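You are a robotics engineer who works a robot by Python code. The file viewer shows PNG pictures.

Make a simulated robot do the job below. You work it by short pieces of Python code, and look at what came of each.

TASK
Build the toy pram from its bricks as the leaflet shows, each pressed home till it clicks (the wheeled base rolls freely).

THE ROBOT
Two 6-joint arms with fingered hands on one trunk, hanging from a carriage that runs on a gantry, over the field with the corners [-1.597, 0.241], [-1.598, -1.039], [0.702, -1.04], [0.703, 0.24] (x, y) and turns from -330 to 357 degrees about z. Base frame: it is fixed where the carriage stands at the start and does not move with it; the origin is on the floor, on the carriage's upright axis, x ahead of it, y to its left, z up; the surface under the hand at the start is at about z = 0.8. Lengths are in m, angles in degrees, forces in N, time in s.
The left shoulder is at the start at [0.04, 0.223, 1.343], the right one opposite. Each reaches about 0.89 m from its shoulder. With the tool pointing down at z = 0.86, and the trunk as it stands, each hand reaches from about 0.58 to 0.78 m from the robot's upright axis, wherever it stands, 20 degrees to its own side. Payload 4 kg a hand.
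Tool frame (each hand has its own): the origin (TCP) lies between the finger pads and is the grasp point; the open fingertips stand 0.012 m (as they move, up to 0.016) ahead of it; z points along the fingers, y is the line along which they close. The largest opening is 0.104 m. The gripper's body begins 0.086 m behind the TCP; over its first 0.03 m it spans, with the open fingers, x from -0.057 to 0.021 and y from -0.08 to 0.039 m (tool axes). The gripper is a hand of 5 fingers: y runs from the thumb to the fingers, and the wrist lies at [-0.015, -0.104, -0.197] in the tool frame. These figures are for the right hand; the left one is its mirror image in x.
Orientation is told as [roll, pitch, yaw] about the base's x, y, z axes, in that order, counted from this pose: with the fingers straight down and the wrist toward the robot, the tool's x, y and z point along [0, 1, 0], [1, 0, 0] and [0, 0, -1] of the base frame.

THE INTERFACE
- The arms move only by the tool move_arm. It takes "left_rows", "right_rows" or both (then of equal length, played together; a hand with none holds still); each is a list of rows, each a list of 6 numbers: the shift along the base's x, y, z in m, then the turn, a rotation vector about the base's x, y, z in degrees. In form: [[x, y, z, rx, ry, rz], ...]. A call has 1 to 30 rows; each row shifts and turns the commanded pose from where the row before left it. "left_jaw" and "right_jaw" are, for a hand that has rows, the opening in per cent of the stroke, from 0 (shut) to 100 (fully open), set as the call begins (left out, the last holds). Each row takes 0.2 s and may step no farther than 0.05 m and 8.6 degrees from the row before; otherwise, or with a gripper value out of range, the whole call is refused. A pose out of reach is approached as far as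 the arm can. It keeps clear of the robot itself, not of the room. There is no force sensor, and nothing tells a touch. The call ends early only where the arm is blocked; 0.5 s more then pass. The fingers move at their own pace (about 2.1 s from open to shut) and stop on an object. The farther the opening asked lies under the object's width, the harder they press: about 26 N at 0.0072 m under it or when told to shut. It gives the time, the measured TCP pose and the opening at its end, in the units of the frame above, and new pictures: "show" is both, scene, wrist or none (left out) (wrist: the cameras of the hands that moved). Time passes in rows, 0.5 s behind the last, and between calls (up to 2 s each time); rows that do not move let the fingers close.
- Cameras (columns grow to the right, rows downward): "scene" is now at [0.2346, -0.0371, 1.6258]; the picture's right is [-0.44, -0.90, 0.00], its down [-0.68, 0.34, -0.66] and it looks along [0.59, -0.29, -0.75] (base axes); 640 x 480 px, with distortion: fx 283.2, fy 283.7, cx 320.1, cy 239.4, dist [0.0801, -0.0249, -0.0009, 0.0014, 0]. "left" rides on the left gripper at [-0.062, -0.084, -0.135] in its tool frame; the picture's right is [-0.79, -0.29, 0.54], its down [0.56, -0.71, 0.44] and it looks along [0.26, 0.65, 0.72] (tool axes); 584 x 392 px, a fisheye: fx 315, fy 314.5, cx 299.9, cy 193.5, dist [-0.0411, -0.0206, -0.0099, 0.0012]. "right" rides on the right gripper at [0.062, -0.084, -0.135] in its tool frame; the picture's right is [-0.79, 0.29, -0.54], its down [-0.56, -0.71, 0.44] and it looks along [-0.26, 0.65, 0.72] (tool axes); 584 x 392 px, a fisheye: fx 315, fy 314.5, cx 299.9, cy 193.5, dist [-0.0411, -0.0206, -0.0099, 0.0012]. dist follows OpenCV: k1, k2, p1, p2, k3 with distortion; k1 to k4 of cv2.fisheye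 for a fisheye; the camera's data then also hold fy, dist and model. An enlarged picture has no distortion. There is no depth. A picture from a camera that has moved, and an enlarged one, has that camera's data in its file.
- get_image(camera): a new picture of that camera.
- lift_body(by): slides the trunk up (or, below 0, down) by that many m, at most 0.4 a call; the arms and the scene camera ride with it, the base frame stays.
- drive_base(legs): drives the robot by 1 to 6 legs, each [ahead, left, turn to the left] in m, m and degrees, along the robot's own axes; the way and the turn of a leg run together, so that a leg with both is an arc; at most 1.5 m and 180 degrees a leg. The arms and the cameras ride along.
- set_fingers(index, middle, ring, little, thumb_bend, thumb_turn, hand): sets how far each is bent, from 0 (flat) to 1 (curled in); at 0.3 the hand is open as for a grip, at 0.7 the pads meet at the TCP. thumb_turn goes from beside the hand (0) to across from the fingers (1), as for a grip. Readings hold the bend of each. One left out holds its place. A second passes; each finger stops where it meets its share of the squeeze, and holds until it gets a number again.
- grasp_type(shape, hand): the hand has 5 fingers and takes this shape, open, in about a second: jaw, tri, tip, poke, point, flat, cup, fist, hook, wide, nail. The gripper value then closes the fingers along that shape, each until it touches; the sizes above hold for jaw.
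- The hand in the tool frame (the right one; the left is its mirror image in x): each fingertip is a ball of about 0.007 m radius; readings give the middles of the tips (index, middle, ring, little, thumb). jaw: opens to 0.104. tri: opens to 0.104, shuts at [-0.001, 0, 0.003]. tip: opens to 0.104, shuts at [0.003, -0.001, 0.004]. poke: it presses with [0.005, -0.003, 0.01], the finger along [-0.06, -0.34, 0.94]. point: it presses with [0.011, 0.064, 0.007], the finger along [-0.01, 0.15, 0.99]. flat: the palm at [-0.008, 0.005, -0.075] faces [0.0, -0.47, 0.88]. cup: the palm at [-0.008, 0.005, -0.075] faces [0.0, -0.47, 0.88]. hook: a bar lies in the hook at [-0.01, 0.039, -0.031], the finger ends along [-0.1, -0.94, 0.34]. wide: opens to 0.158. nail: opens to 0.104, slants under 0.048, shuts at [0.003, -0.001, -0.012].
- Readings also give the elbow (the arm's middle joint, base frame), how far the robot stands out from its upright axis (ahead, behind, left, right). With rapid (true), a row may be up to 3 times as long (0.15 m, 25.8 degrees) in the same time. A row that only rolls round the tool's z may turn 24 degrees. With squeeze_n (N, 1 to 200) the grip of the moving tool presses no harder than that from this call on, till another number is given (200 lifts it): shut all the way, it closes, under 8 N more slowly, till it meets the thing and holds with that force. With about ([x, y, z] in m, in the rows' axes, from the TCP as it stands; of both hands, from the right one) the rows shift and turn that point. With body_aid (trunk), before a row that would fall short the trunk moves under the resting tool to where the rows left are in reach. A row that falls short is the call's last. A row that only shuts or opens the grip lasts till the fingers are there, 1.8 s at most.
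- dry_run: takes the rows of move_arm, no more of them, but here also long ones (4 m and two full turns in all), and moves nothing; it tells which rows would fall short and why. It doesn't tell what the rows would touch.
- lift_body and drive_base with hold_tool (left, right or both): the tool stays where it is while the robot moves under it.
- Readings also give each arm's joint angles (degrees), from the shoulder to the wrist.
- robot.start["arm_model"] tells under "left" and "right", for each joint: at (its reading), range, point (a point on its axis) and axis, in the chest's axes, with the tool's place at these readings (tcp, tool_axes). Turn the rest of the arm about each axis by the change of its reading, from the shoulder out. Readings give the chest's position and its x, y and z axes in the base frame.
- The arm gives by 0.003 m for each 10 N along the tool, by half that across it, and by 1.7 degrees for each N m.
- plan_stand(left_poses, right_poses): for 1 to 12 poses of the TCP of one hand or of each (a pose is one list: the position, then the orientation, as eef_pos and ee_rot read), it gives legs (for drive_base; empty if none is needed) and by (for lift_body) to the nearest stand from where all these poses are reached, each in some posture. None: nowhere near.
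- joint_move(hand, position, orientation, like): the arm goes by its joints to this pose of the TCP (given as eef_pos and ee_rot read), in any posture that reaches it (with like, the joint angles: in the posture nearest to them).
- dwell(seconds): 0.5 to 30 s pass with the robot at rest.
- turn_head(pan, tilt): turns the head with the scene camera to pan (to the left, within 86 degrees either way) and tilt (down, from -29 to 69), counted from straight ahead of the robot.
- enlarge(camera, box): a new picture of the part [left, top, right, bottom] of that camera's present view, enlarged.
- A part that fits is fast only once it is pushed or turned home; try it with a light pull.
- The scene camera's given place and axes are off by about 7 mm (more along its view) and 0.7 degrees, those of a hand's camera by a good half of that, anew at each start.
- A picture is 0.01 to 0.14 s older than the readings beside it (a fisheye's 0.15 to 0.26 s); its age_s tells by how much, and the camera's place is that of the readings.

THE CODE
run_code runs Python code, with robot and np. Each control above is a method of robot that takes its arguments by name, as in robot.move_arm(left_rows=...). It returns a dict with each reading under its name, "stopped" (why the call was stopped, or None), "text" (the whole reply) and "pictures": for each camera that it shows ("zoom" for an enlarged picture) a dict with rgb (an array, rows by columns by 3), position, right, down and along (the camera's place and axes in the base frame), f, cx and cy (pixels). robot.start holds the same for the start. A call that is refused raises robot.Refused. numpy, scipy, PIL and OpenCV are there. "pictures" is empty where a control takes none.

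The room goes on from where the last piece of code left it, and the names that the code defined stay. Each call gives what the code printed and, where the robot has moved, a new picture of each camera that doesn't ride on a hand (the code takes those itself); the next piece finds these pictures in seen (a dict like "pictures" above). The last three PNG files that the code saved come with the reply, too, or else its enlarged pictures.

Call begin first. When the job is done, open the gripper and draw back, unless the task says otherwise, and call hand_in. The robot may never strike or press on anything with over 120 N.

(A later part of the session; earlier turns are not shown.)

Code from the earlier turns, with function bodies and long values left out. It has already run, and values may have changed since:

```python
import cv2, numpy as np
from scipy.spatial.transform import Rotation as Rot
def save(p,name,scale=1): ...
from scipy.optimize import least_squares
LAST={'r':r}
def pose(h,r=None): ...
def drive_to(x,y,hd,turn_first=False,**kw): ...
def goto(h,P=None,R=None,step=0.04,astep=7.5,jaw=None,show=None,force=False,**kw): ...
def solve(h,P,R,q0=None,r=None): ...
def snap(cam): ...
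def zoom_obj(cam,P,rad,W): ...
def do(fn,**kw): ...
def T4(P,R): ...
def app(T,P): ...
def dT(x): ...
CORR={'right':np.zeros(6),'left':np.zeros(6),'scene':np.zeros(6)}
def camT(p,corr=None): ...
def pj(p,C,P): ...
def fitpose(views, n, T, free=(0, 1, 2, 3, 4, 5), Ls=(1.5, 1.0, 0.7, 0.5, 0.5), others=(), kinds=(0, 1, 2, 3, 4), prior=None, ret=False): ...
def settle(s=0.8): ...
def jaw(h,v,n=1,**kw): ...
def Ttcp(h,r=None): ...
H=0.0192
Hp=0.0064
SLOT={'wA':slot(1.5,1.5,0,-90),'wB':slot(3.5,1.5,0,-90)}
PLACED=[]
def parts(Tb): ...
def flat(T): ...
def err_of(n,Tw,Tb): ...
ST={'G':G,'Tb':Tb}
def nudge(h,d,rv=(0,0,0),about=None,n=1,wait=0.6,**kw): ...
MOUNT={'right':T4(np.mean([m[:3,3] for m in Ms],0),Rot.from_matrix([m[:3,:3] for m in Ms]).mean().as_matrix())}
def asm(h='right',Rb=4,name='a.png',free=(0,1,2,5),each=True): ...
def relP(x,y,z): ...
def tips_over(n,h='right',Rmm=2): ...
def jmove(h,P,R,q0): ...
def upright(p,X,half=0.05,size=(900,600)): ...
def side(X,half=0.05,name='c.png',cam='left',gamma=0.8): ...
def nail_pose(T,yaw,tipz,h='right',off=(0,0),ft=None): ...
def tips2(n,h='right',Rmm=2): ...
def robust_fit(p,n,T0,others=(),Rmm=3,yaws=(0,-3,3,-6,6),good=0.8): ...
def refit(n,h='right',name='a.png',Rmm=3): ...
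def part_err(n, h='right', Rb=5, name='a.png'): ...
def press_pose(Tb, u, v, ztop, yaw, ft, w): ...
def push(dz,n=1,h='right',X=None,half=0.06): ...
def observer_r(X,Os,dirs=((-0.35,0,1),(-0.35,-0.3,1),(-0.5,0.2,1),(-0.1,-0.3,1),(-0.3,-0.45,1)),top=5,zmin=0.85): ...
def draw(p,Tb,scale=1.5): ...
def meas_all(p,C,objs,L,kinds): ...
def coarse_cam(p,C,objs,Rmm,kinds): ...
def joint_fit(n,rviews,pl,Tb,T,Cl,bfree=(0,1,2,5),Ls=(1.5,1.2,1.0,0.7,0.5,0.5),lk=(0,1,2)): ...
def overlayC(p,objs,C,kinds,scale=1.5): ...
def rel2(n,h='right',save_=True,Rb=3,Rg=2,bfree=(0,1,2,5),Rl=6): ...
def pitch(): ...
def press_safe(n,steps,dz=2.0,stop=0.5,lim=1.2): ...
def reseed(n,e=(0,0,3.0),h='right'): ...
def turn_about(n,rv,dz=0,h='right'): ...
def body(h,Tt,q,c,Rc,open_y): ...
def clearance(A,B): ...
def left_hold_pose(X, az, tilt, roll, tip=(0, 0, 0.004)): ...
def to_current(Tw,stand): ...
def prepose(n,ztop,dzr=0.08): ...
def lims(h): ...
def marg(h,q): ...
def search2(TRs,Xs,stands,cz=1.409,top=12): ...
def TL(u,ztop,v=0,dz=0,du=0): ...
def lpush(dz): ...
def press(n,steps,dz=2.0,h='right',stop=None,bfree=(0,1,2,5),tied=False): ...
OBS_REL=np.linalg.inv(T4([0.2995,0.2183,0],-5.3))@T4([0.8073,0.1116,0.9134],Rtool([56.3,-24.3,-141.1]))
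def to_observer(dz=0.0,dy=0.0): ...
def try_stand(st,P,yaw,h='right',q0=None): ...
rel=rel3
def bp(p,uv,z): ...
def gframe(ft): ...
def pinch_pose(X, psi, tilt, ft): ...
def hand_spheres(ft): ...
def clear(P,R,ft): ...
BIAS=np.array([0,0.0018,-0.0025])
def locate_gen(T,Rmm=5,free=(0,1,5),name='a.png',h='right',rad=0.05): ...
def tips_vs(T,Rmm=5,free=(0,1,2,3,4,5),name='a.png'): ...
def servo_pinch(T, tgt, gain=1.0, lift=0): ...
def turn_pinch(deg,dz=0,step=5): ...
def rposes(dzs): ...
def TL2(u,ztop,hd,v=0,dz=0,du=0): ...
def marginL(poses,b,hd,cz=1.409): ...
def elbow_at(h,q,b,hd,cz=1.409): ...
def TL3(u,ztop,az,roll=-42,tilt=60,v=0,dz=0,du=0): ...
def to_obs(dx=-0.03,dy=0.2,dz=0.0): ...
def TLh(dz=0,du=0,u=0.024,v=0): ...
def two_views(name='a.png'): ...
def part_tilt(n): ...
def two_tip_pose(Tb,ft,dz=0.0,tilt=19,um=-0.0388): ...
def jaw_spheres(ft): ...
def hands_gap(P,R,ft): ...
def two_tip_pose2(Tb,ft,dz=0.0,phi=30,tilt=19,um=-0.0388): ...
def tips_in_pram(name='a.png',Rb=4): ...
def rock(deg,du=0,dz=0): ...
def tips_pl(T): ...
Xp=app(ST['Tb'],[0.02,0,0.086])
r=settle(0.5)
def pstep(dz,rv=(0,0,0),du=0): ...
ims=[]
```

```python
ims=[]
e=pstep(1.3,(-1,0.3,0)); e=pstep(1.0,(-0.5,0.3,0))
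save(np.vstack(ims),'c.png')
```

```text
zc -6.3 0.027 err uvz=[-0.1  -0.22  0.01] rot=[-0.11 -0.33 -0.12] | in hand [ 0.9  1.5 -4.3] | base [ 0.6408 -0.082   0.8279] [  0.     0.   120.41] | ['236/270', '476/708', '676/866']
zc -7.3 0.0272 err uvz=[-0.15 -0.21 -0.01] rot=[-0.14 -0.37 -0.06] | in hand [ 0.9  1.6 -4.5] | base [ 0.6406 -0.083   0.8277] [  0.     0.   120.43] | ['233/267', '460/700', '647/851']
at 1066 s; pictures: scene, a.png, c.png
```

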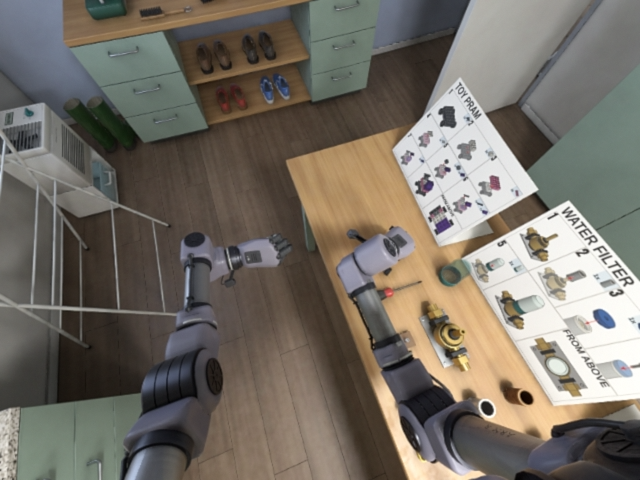

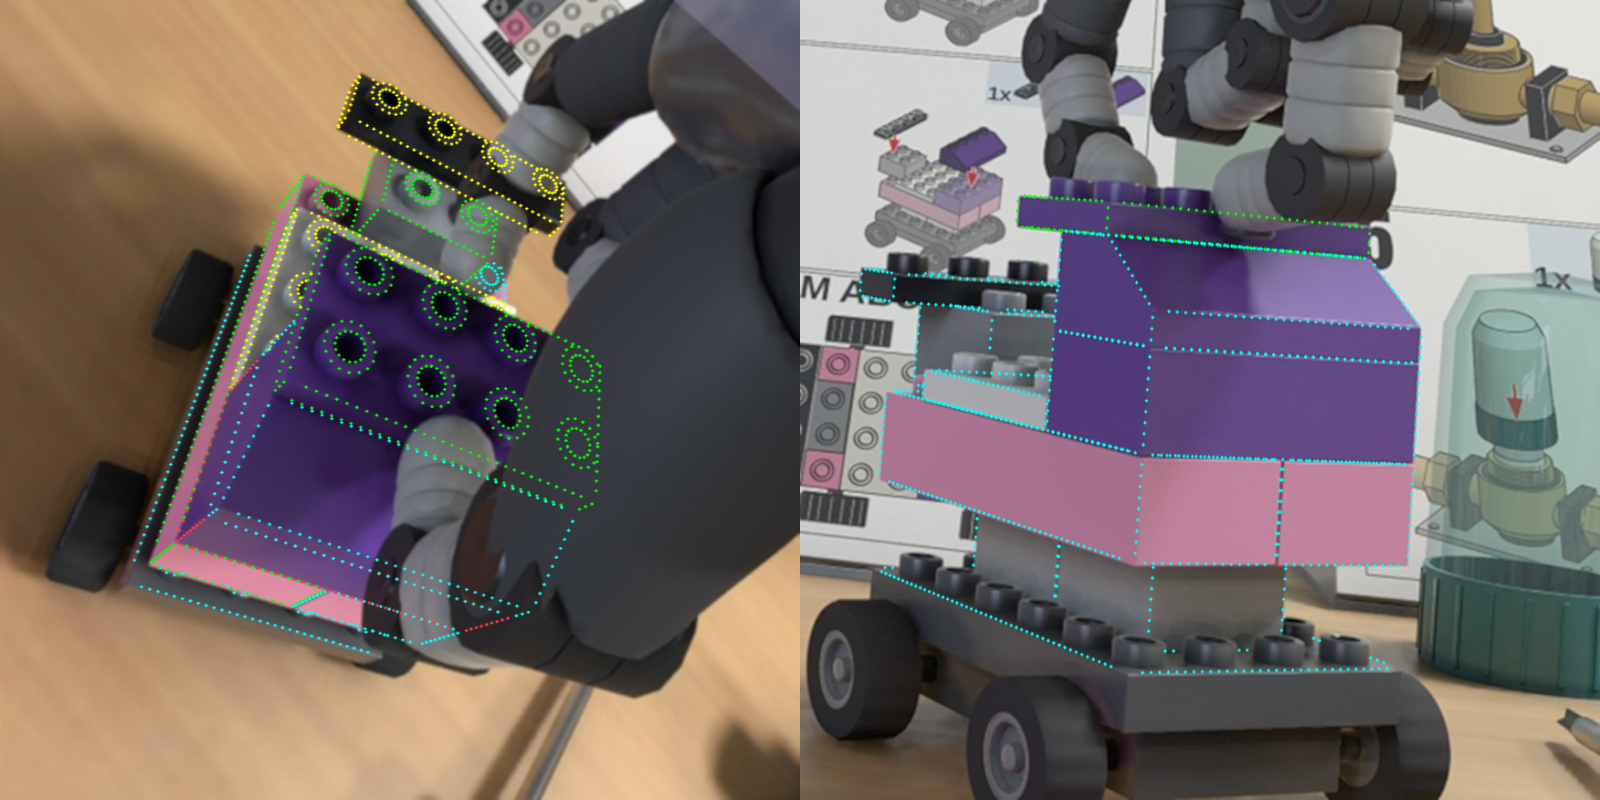

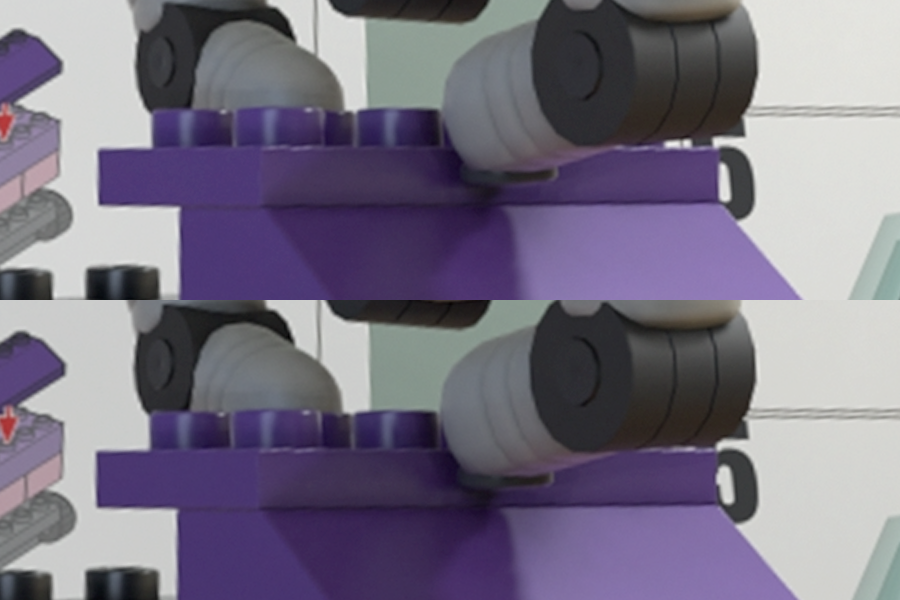

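```python
ims=[]; Rb=flat(ST['Tb'])[:3,:3]
nudge('right',[0,0,0.0058],Rb@np.array([1.0,-1.6,0]),about=ST['T'][:3,3]-pose('right')[0],n=3); ims.append(side(Xp,0.05,name=None)[1][120:420])
jaw('right',34,1); r=jaw('right',34,3); settle(0.5); print(r['right_grip_width'],np.array(r['right_fingertips'])[[0,4]]*1000); ims.append(side(Xp,0.05,name=None)[1][120:420])
jaw('right',44,1); r=jaw('right',44,3); settle(0.5); print(r['right_grip_width'],np.array(r['right_fingertips'])[[0,4]]*1000); ims.append(side(Xp,0.05,name=None)[1][120:420])
save(np.vstack(ims),'c.png')
p=zoom_obj('right',app(ST['Tb'],[0.016,0,0.088]),0.055,snap('right')); save(p['rgb'],'a.png')
```

```text
0.0361 [[  8.2  23.7 -11.2]
 [  1.3 -25.6 -13.8]]
0.0441 [[  9.3  28.6 -11.8]
 [  0.  -30.5 -12.8]]
at 1072 s; pictures: scene, c.png, a.png
```

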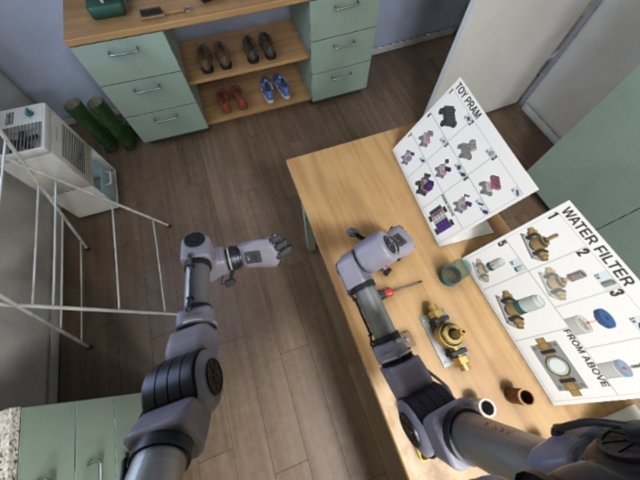

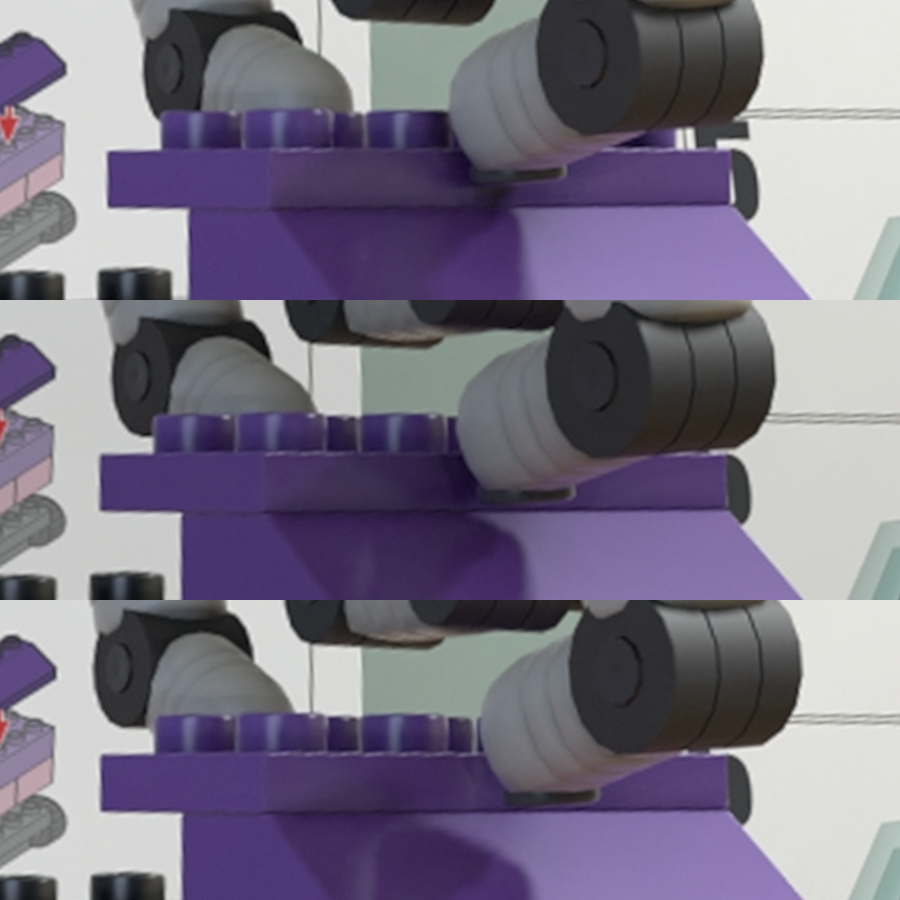

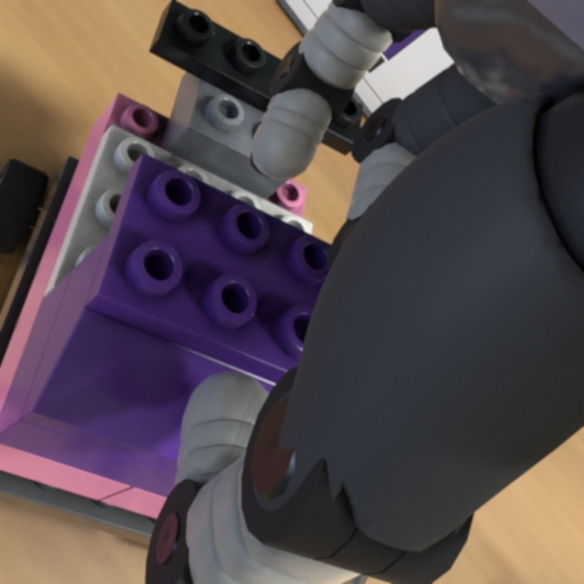

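```python
goto('right',pose('right')[0]+[0,0,0.02],step=0.005); goto('right',pose('right')[0]+[0.02,-0.03,0.06],step=0.015); settle()
PLACED.append('pplate'); asm(Rb=6,name='a.png')
side(app(ST['Tb'],[-0.005,0,0.036]),0.105,name='c.png')
S_=snap('scene'); pz=zoom_obj('scene',[0.83,-0.35,0.92],0.22,S_); save(cv2.resize(np.rot90(np.asarray(pz['rgb']),1).copy(),None,fx=1.8,fy=1.8,interpolation=cv2.INTER_CUBIC),'b.png')
```

```text
asm p=[ 0.639  -0.0792  0.8278] rpy=[  0.     0.   119.99] {'n': 1348, 'inl': 976, 'med': 0.122}
    base dz 1.38 [-4.27 -0.17 -0.01] 78 78
    pinkB dz 0.31 [ 0.32  1.3  -0.  ] 131 191
    pinkA dz 1.83 [ 2.22  1.62 -0.01] 30 85
    wplate dz 0.28 [-0.88  0.25  0.  ] 202 288
    pbrick dz 0.17 [ 0.26  0.73 -0.  ] 68 119
    grey dz 0.04 [0.09 0.82 0.  ] 96 114
    slope dz -1.77 [ 0.01 -2.55  0.01] 92 134
    black dz -0.20 [-0.92  0.8  -0.  ] 157 236
    pplate dz 0.05 [0.15 0.89 0.  ] 290 396
at 1076 s; pictures: scene, a.png, c.png, b.png
```

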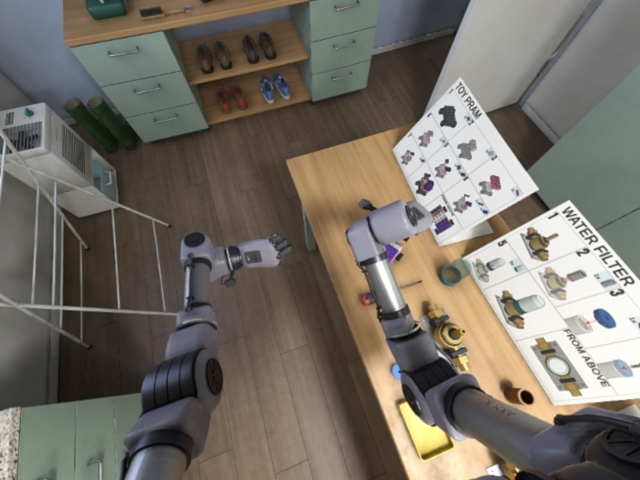

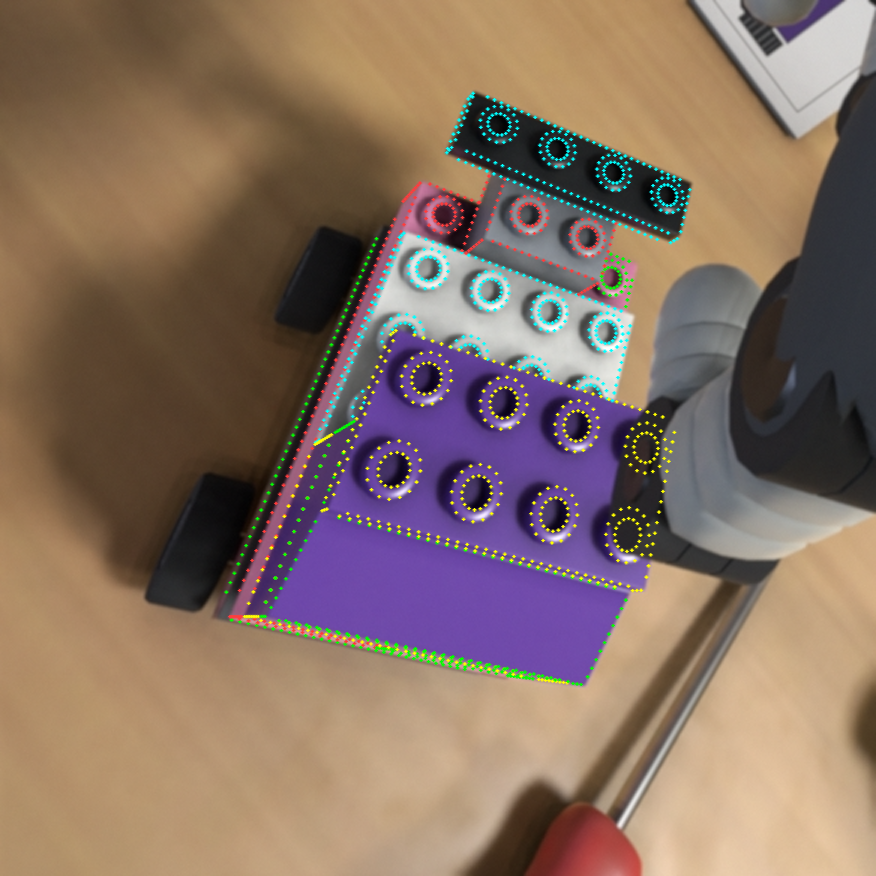

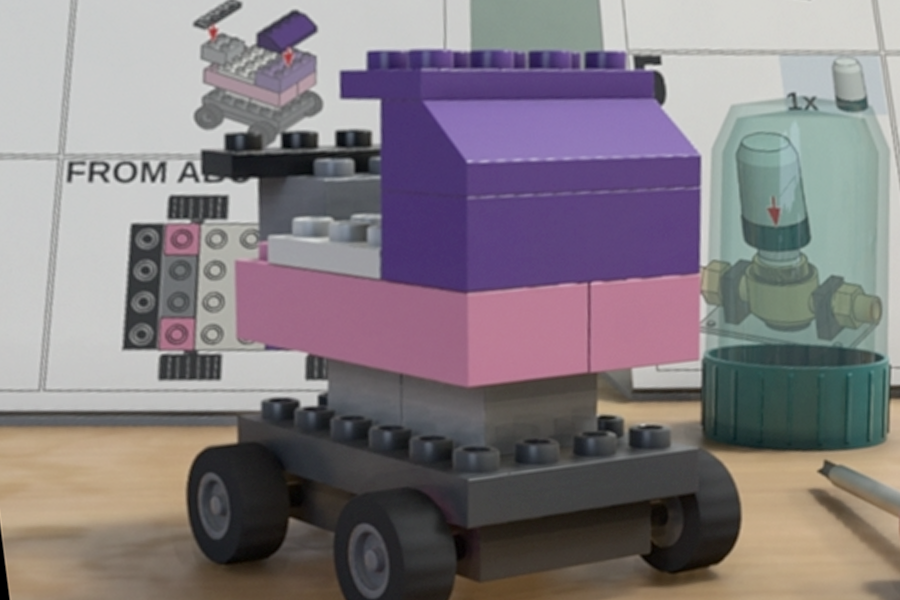

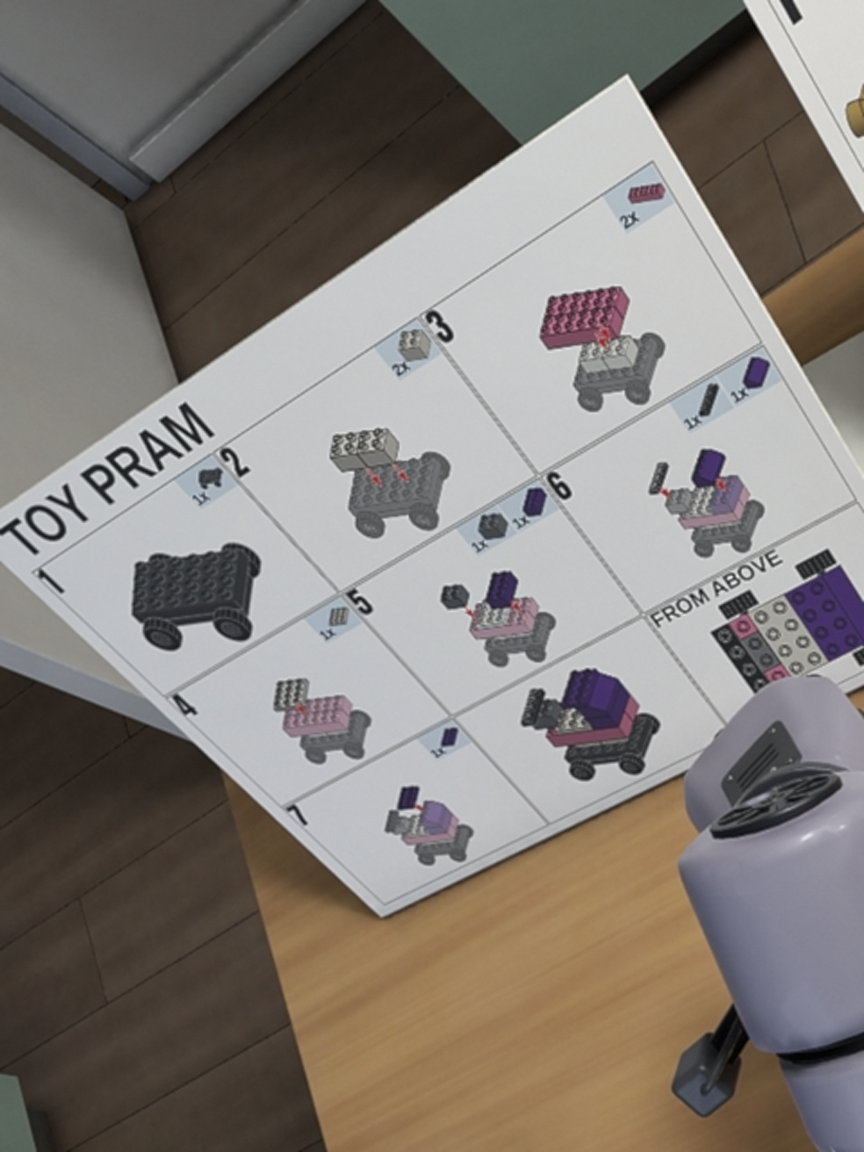

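```python
goto('right',pose('right')[0]+[0,0,0.03]); goto('right',relP(0.5,-0.24,1.03),[0,0,17],jaw=60)
to_obs(-0.03,0.2,0.04)
r=drive_to(0.29,0.231,-36); print(r['robot x, y, heading'],r['stopped'],pose('right')[0],pose('left')[0])
def left_view(az,dist,z,yawoff=14,u=0.0):
    # observer orientation, camera at azimuth az (world) and distance dist from the pram, pram yawoff to the right of the camera axis
    X=app(ST['Tb'],[u,0,0]); cpos=np.array([X[0]+dist*np.cos(np.radians(az)),X[1]+dist*np.sin(np.radians(az)),z])
    R=Rot.from_euler('z',az+180+yawoff-272.3,degrees=True).as_matrix()@OBS_REL[:3,:3]
    return T4(cpos-R@np.array([-0.062,-0.084,-0.135]),R)
fl=np.array(LAST['r']['left_fingertips'])*[-1,1,1]
def lclear(T):
    M=np.diag([-1,1,1.]); return clear(T[:3,3],T[:3,:3]@M,fl)
for az,d in ((60,0.25),(50,0.25),(45,0.22),(75,0.25)):
    T=left_view(az,d,0.872); print(az,d,T[:3,3].round(3),solve('left',T[:3,3],T[:3,:3])[:2],lclear(T))
```

```text
[0.2863, 0.2328, -35.8] None [ 0.5504 -0.2531  1.0293] [0.7607 0.0601 0.9544]
60 0.25 [ 0.751 -0.032  0.885] (array([  17.2497,    3.0593,   64.4641,   85.6661,  -76.3245, -146.5197]), np.float64(3.1683812361480124e-06)) {'table': (50, 20), 'leaflet': (256, 2), 'pram': (46, 3)}
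50 0.25 [ 0.757 -0.052  0.885] (array([  32.2594,    2.1877,   40.3459,   84.0178,  -85.2226, -157.0017]), np.float64(4.694148654637008e-06)) {'table': (50, 20), 'leaflet': (241, 2), 'pram': (50, 3)}
45 0.22 [ 0.738 -0.084  0.885] (array([  34.0621,   -1.2957,   39.126 ,   80.0508,  -87.0364, -156.7261]), np.float64(0.0058889609069325225)) {'table': (50, 20), 'leaflet': (213, 2), 'pram': (26, 3)}
75 0.25 [ 0.735 -0.005  0.885] (array([   1.959 ,    1.9845,   84.2845,   83.8081,  -61.0022, -139.4621]), np.float64(6.043019420035526e-07)) {'table': (78, 6), 'leaflet': (276, 2), 'pram': (35, 3)}
at 1086 s; pictures: scene
```

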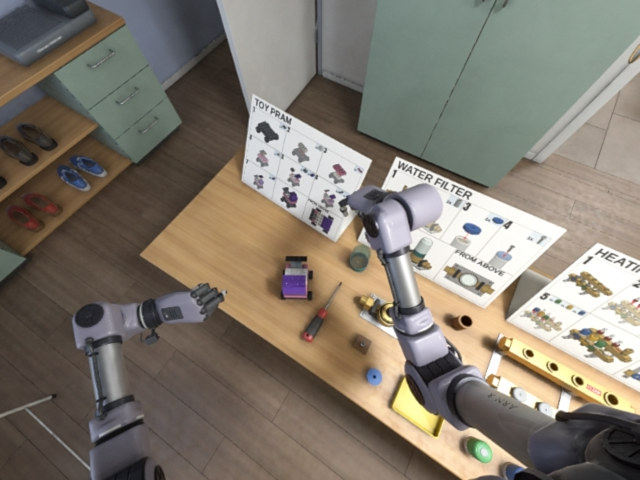

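```python
T=left_view(56,0.235,0.870,yawoff=16); print(lclear(T)); goto('left',T[:3,3],T[:3,:3],step=0.02); settle()
Tb=flat(ST['Tb'])
side(app(Tb,[-0.005,0,0.04]),0.09,name='a.png')
ims=[side(app(Tb,X_),0.028,name=None,gamma=0.7)[1][150:450] for X_ in ([-0.035,-0.03,0.045],[0.01,-0.032,0.045],[0.048,-0.015,0.045])]
save(np.vstack(ims),'b.png')
ims=[side(app(Tb,X_),0.028,name=None,gamma=0.6)[1][150:450] for X_ in ([-0.05,-0.02,0.064],[0.025,-0.03,0.083],[0.04,-0.025,0.064])]
save(np.vstack(ims),'c.png')
```

```text
{'table': (48, 20), 'leaflet': (237, 2), 'pram': (37, 3)}
at 1088 s; pictures: scene, a.png, b.png, c.png
```

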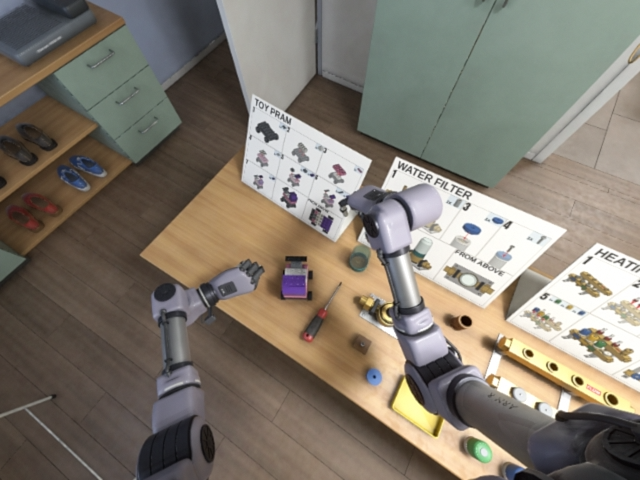

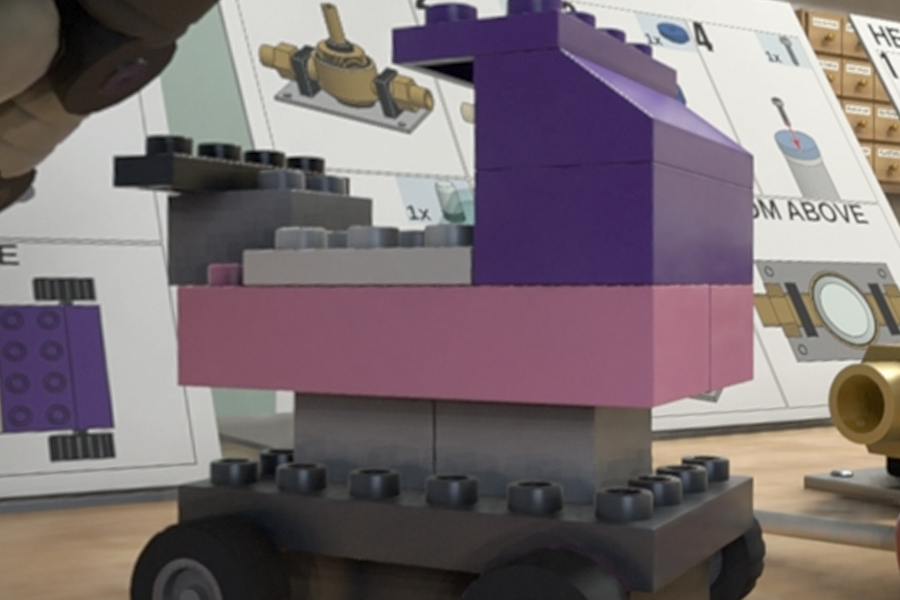

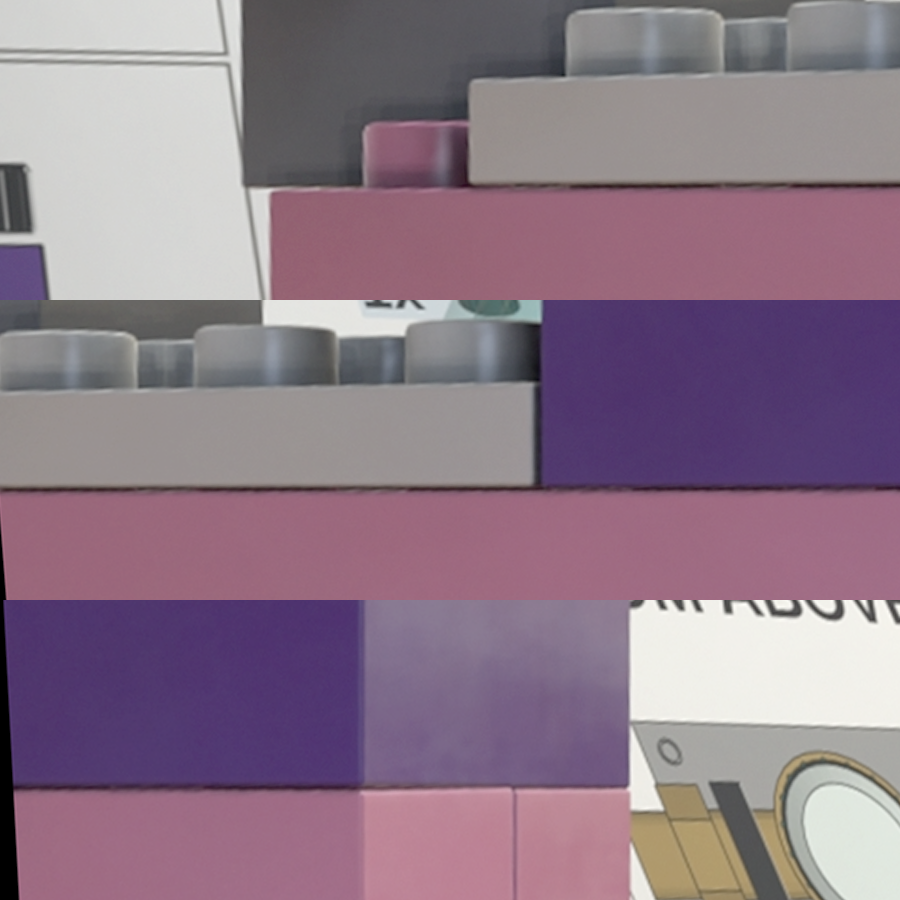

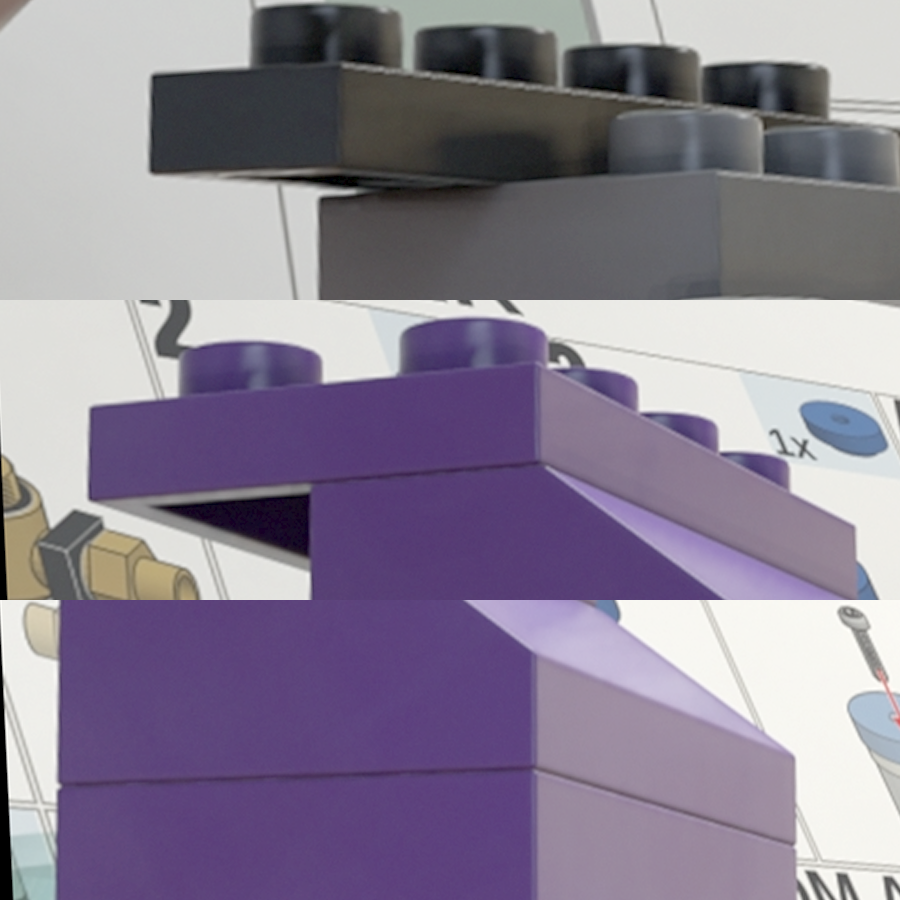

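```python
T=left_view(56,0.235,0.848,yawoff=16); print(lclear(T)); goto('left',T[:3,3],T[:3,:3],step=0.01); settle()
ims=[side(app(Tb,X_),0.03,name=None,gamma=0.6)[1][60:540] for X_ in ([-0.012,-0.016,0.016],[0.028,-0.012,0.016])]
save(np.vstack(ims),'b.png')
T=left_view(56,0.235,0.889,yawoff=20); print(lclear(T)); goto('left',T[:3,3],T[:3,:3],step=0.01); settle()
side(app(Tb,[-0.048,0,0.058]),0.035,name='c.png',gamma=0.6)
```

```text
{'table': (26, 20), 'leaflet': (226, 2), 'pram': (37, 3)}
{'table': (67, 20), 'leaflet': (246, 2), 'pram': (48, 3)}
at 1092 s; pictures: scene, b.png, c.png
```

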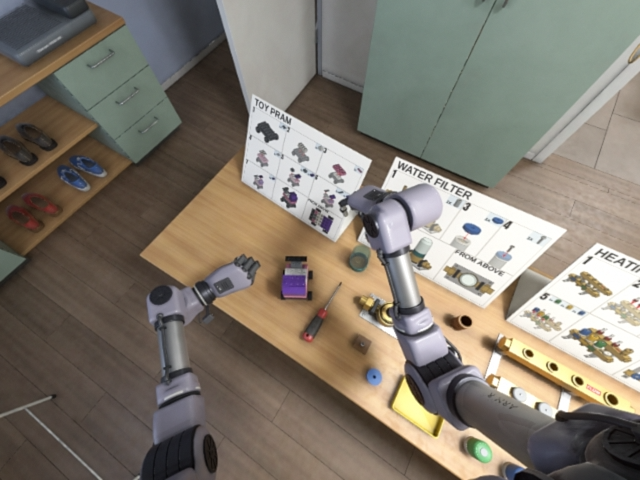

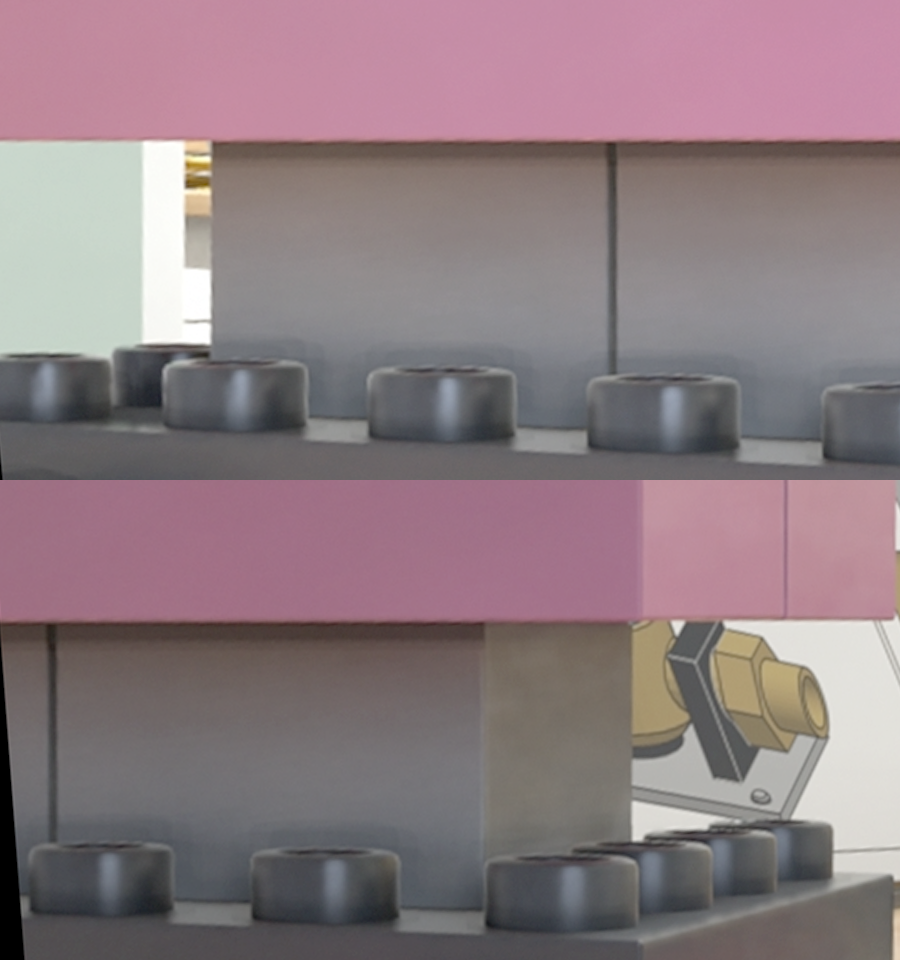

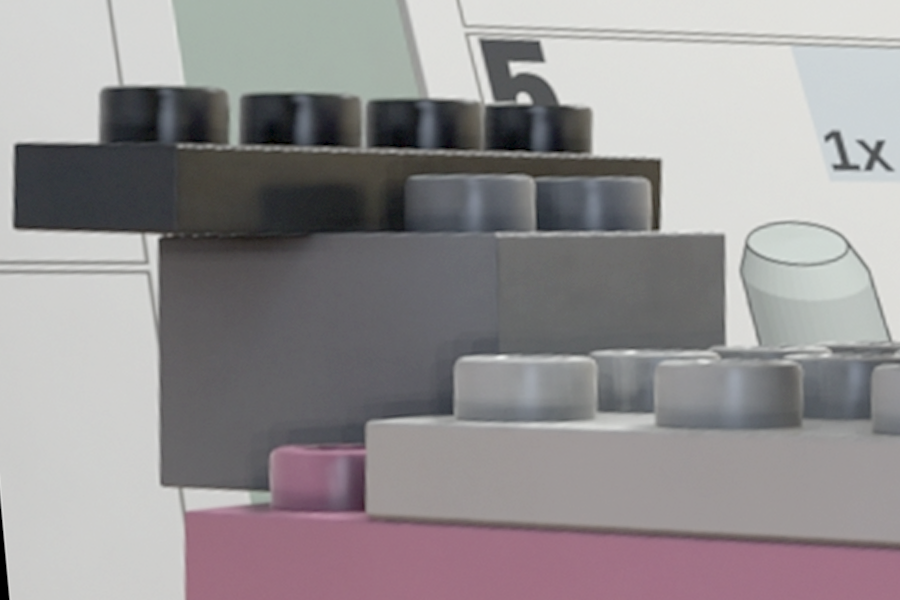

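```python
def inspect_parts(cam='left',names=('grey','black'),name='a.png',Rl=8):
    Tb=flat(ST['Tb']); pl=zoom_obj(cam,app(Tb,[-0.01,0,0.045]),0.075,snap(cam))
    objs=[(m,Tm,0) for m,Tm in parts(Tb)]; C=coarse_cam(pl,camT(pl),objs,Rl,(0,1,2))
    def asP(p,C):
        q=dict(p); Cq=C@np.linalg.inv(dT(CORR[cam])); q['position']=Cq[:3,3]; q['right'],q['down'],q['along']=Cq[:3,0],Cq[:3,1],Cq[:3,2]; return q
    piv=T4(app(Tb,[0,0,0.04]),0); sc=np.array([1e-3]*3+[0.02]*3)
    for L in (1.5,1.2,1.0,0.7,0.5,0.5):
        objs=[(m,Tm,int(m in names or m=='base')) for m,Tm in parts(Tb)]; ms=[m for m in meas_all(pl,C,objs,L,(0,1,2)) if m['tag']==0]
        f=lambda x: np.concatenate([m['w']*((pj(pl,piv@dT(x*sc)@np.linalg.inv(piv)@C,m['Pw'])-m['uv'])*m['n']).sum(1)/m['k'] for m in ms]+[x*0.02])
        sol=least_squares(f,np.zeros(6),loss='cauchy',f_scale=0.2*L+0.03); C=piv@dT(sol.x*sc)@np.linalg.inv(piv)@C
    print('camera fit',int((abs(sol.fun)<0.2).sum()),len(sol.fun),'cam in pram',(app(np.linalg.inv(Tb),C[:3,3])*1000).round(0))
    q=asP(pl,C); out=[]
    for n in names:
        oth=[(m,Tm) for m,Tm in parts(Tb) if m!=n]; T,i=fitpose([q],n,Tb@SLOT[n],free=(2,3,4),others=oth,kinds=(0,1,2),Ls=(1,0.7,0.5,0.4,0.4)); e=err_of(n,T,Tb)
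        print(n,'dz %.2f roll(u) %.2f pitch(v) %.2f'%(e[2],e[3],e[4]),i)
    return q
q=inspect_parts()
side(app(Tb,[-0.058,-0.02,0.064]),0.018,name='c.png',gamma=0.6)
```

```text
camera fit 582 766 cam in pram [ 110. -218.   64.]
grey dz 0.19 roll(u) 0.44 pitch(v) -0.51 {'n': 62, 'nvis': 80, 'inl': 50, 'med': 0.09400173844093633}
black dz 0.33 roll(u) -0.05 pitch(v) -0.23 {'n': 109, 'nvis': 121, 'inl': 74, 'med': 0.13954526197549774}
at 1092 s; pictures: c.png
```

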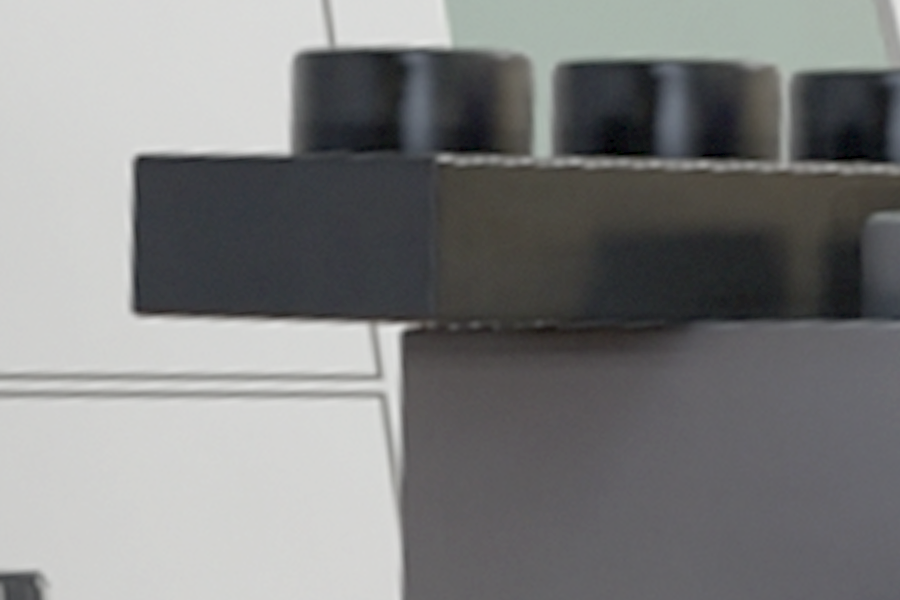

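```python
T=left_view(62,0.30,0.94,yawoff=16); goto('left',T[:3,3],T[:3,:3],step=0.025)
do('grasp_type',shape='jaw',hand='right'); r=jaw('right',50,6,squeeze_n=26); r=settle(0.5); FJ=np.array(r['right_fingertips']); print(FJ*1000)
Tb=flat(ST['Tb']); P,R=two_tip_pose2(Tb,FJ,0.06,22,tilt=8,um=-0.0388); print(solve('right',P,R)[:2])
goto('right',[P[0],P[1]-0.02,1.01],R); goto('right',P,R,step=0.02); P,R=two_tip_pose2(Tb,FJ,0.03,22,tilt=8,um=-0.0388); goto('right',P,R,step=0.01); settle()
pb=tips_in_pram(Rb=7,name=None)
ZH=4*H+Hp+0.0045
T=TLh(0.045,0.03,u=0.025); print(solve('left',T[:3,3],T[:3,:3])[:2]); goto('left',T[:3,3],T[:3,:3],step=0.02)
T=TLh(0.008,u=0.025); goto('left',T[:3,3],T[:3,:3],step=0.01); r=settle()
print('left tip in pram',app(np.linalg.inv(ST['Tb'])@Ttcp('left'),np.array(r['left_fingertips'])[0])*1000,hands_gap(*two_tip_pose2(ST['Tb'],FJ,-0.005,22,tilt=8),FJ))
p,pl=two_views()
```

```text
[[  8.3  33.1   4.1]
 [ -9.5  32.9   3.8]
 [-28.9  33.    1. ]
 [-50.1  33.6 -12. ]
 [  0.2 -34.2   3.3]]
(array([  5.0661,  -3.0821, 104.5008,  48.3328, -80.0891, -69.6791]), np.float64(2.7144301302533335e-07))
p=[ 0.6383 -0.0774  0.8294] rpy=[  0.     0.   119.85] {'n': 1300, 'inl': 748, 'med': 0.167} 
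tips [[-23.1, -1.1, 102.9], [-40.7, -1.8, 105.7], [-59.6, -1.9, 111.1], [-79.0, 1.2, 126.4], [-38.3, 61.0, 80.2]]
(array([   3.7573,   -3.3414,   92.1973,   88.6552,  -88.2329, -112.2713]), np.float64(7.327057046213701e-09))
left tip in pram [ 23.5439   0.3684 106.644 ] (21, np.int64(6), np.int64(0))
at 1108 s; pictures: scene, a.png
```

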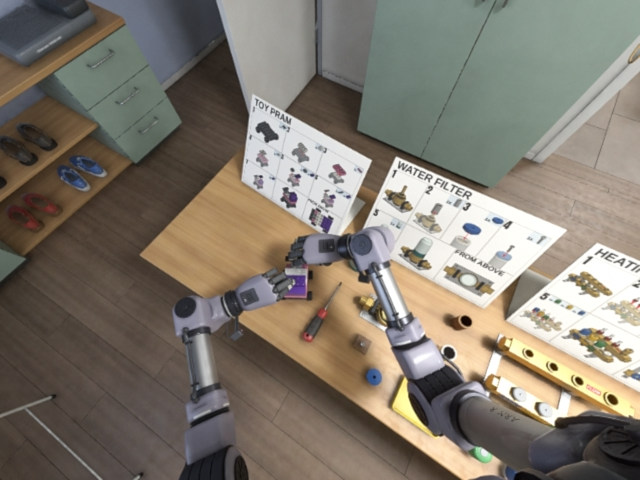

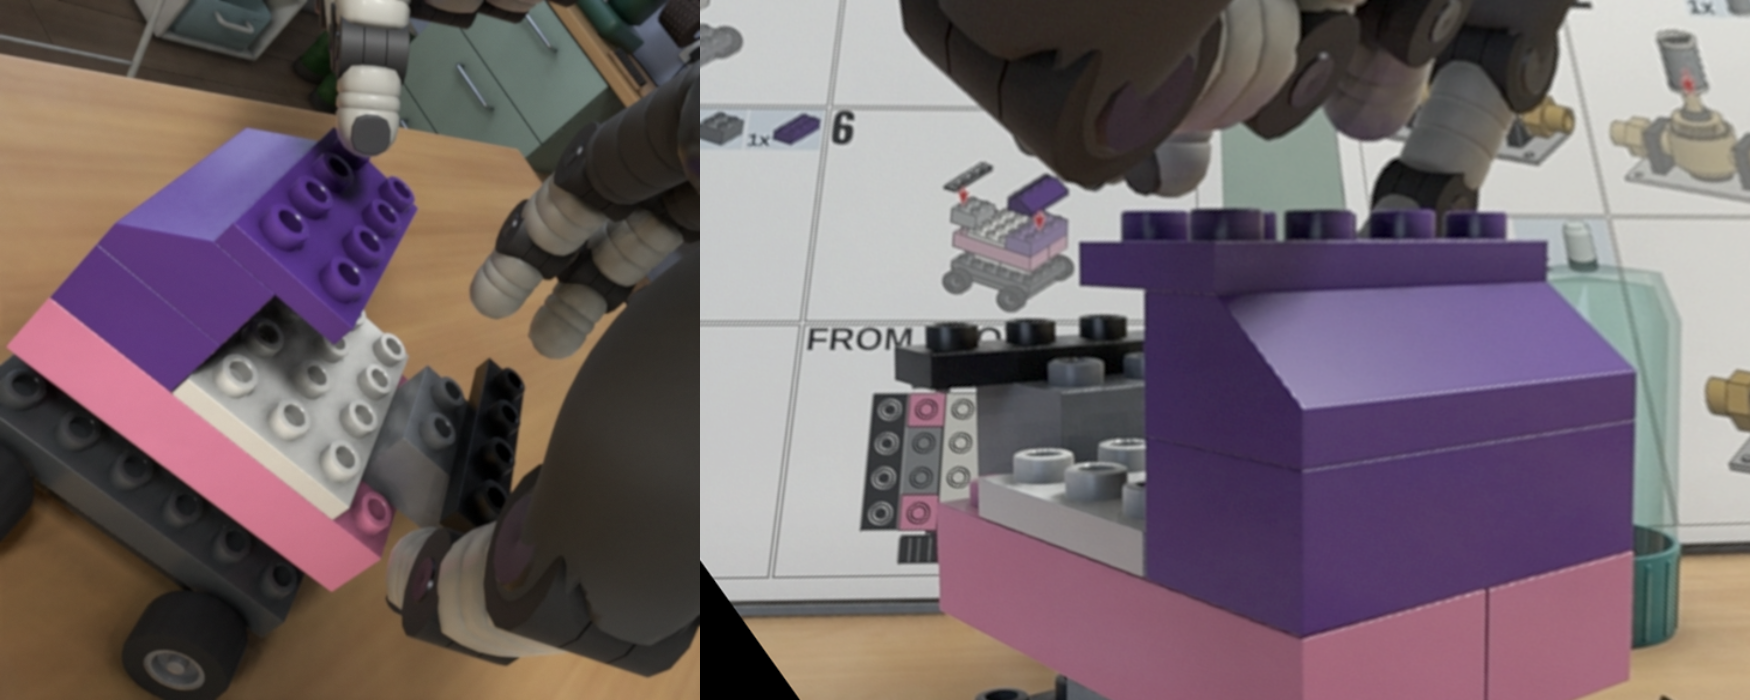

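```python
lpush(9); lpush(3); lpush(3); lpush(3)
pb=tips_in_pram(Rb=4,name=None); Rb=flat(ST['Tb'])[:3,:3]
def tipsq(pb):
    Tt=camT(pb)@np.linalg.inv(MOUNT['right']); Tt[:3,3]+=Tt[:3,:3]@BIAS
    return app(np.linalg.inv(ST['Tb'])@Tt,np.array(LAST['r']['right_fingertips']))*1000
q=tipsq(pb); nudge('right',Rb@np.array([-57.0-q[2,0],0-q[2,1],89-q[2,2]])/1000,n=5); pb=tips_in_pram(Rb=3,name=None)
q=tipsq(pb); nudge('right',Rb@np.array([(-57.0-q[2,0])*0.8,(0-q[2,1])*0.8,83-q[2,2]])/1000,n=2); pb=tips_in_pram(Rb=3)
Xg=app(ST['Tb'],[-0.052,-0.012,0.066]); side(Xg,0.03)
```

```text
left cmd 9 moved [-0.1  1.4 -9.8] [-4.9 -1.3  3.7] 0.71
left cmd 3 moved [-0.1 -1.5 -2.7] [-5.2  0.4  3.1] 0.71
left cmd 3 moved [ 0.9 -0.2 -0.9] [-6.1  0.7  3. ] 0.71
left cmd 3 moved [ 0.5 -0.6 -1.9] [-6.3  2.3  3.6] 0.7
p=[ 0.6401 -0.0791  0.8291] rpy=[  0.     0.   119.89] {'n': 1276, 'inl': 784, 'med': 0.156} 
tips [[-21.1, -1.2, 103.1], [-38.7, -1.9, 105.9], [-57.5, -2.0, 111.4], [-76.9, 1.2, 126.6], [-36.3, 60.8, 80.3]]
p=[ 0.6395 -0.0808  0.8292] rpy=[  0.     0.   119.96] {'n': 1306, 'inl': 813, 'med': 0.15} 
tips [[-21.5, 1.8, 81.3], [-39.1, 1.2, 84.0], [-57.9, 1.0, 89.5], [-77.3, 4.2, 104.7], [-36.6, 63.9, 58.4]]
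p=[ 0.6398 -0.0811  0.8291] rpy=[  0.     0.   120.01] {'n': 1265, 'inl': 784, 'med': 0.155} 
tips [[-20.7, 0.8, 76.1], [-38.3, 0.1, 78.9], [-57.1, 0.0, 84.3], [-76.5, 3.3, 99.6], [-35.7, 62.8, 53.2]]
at 1116 s; pictures: scene, a.png, c.png
```

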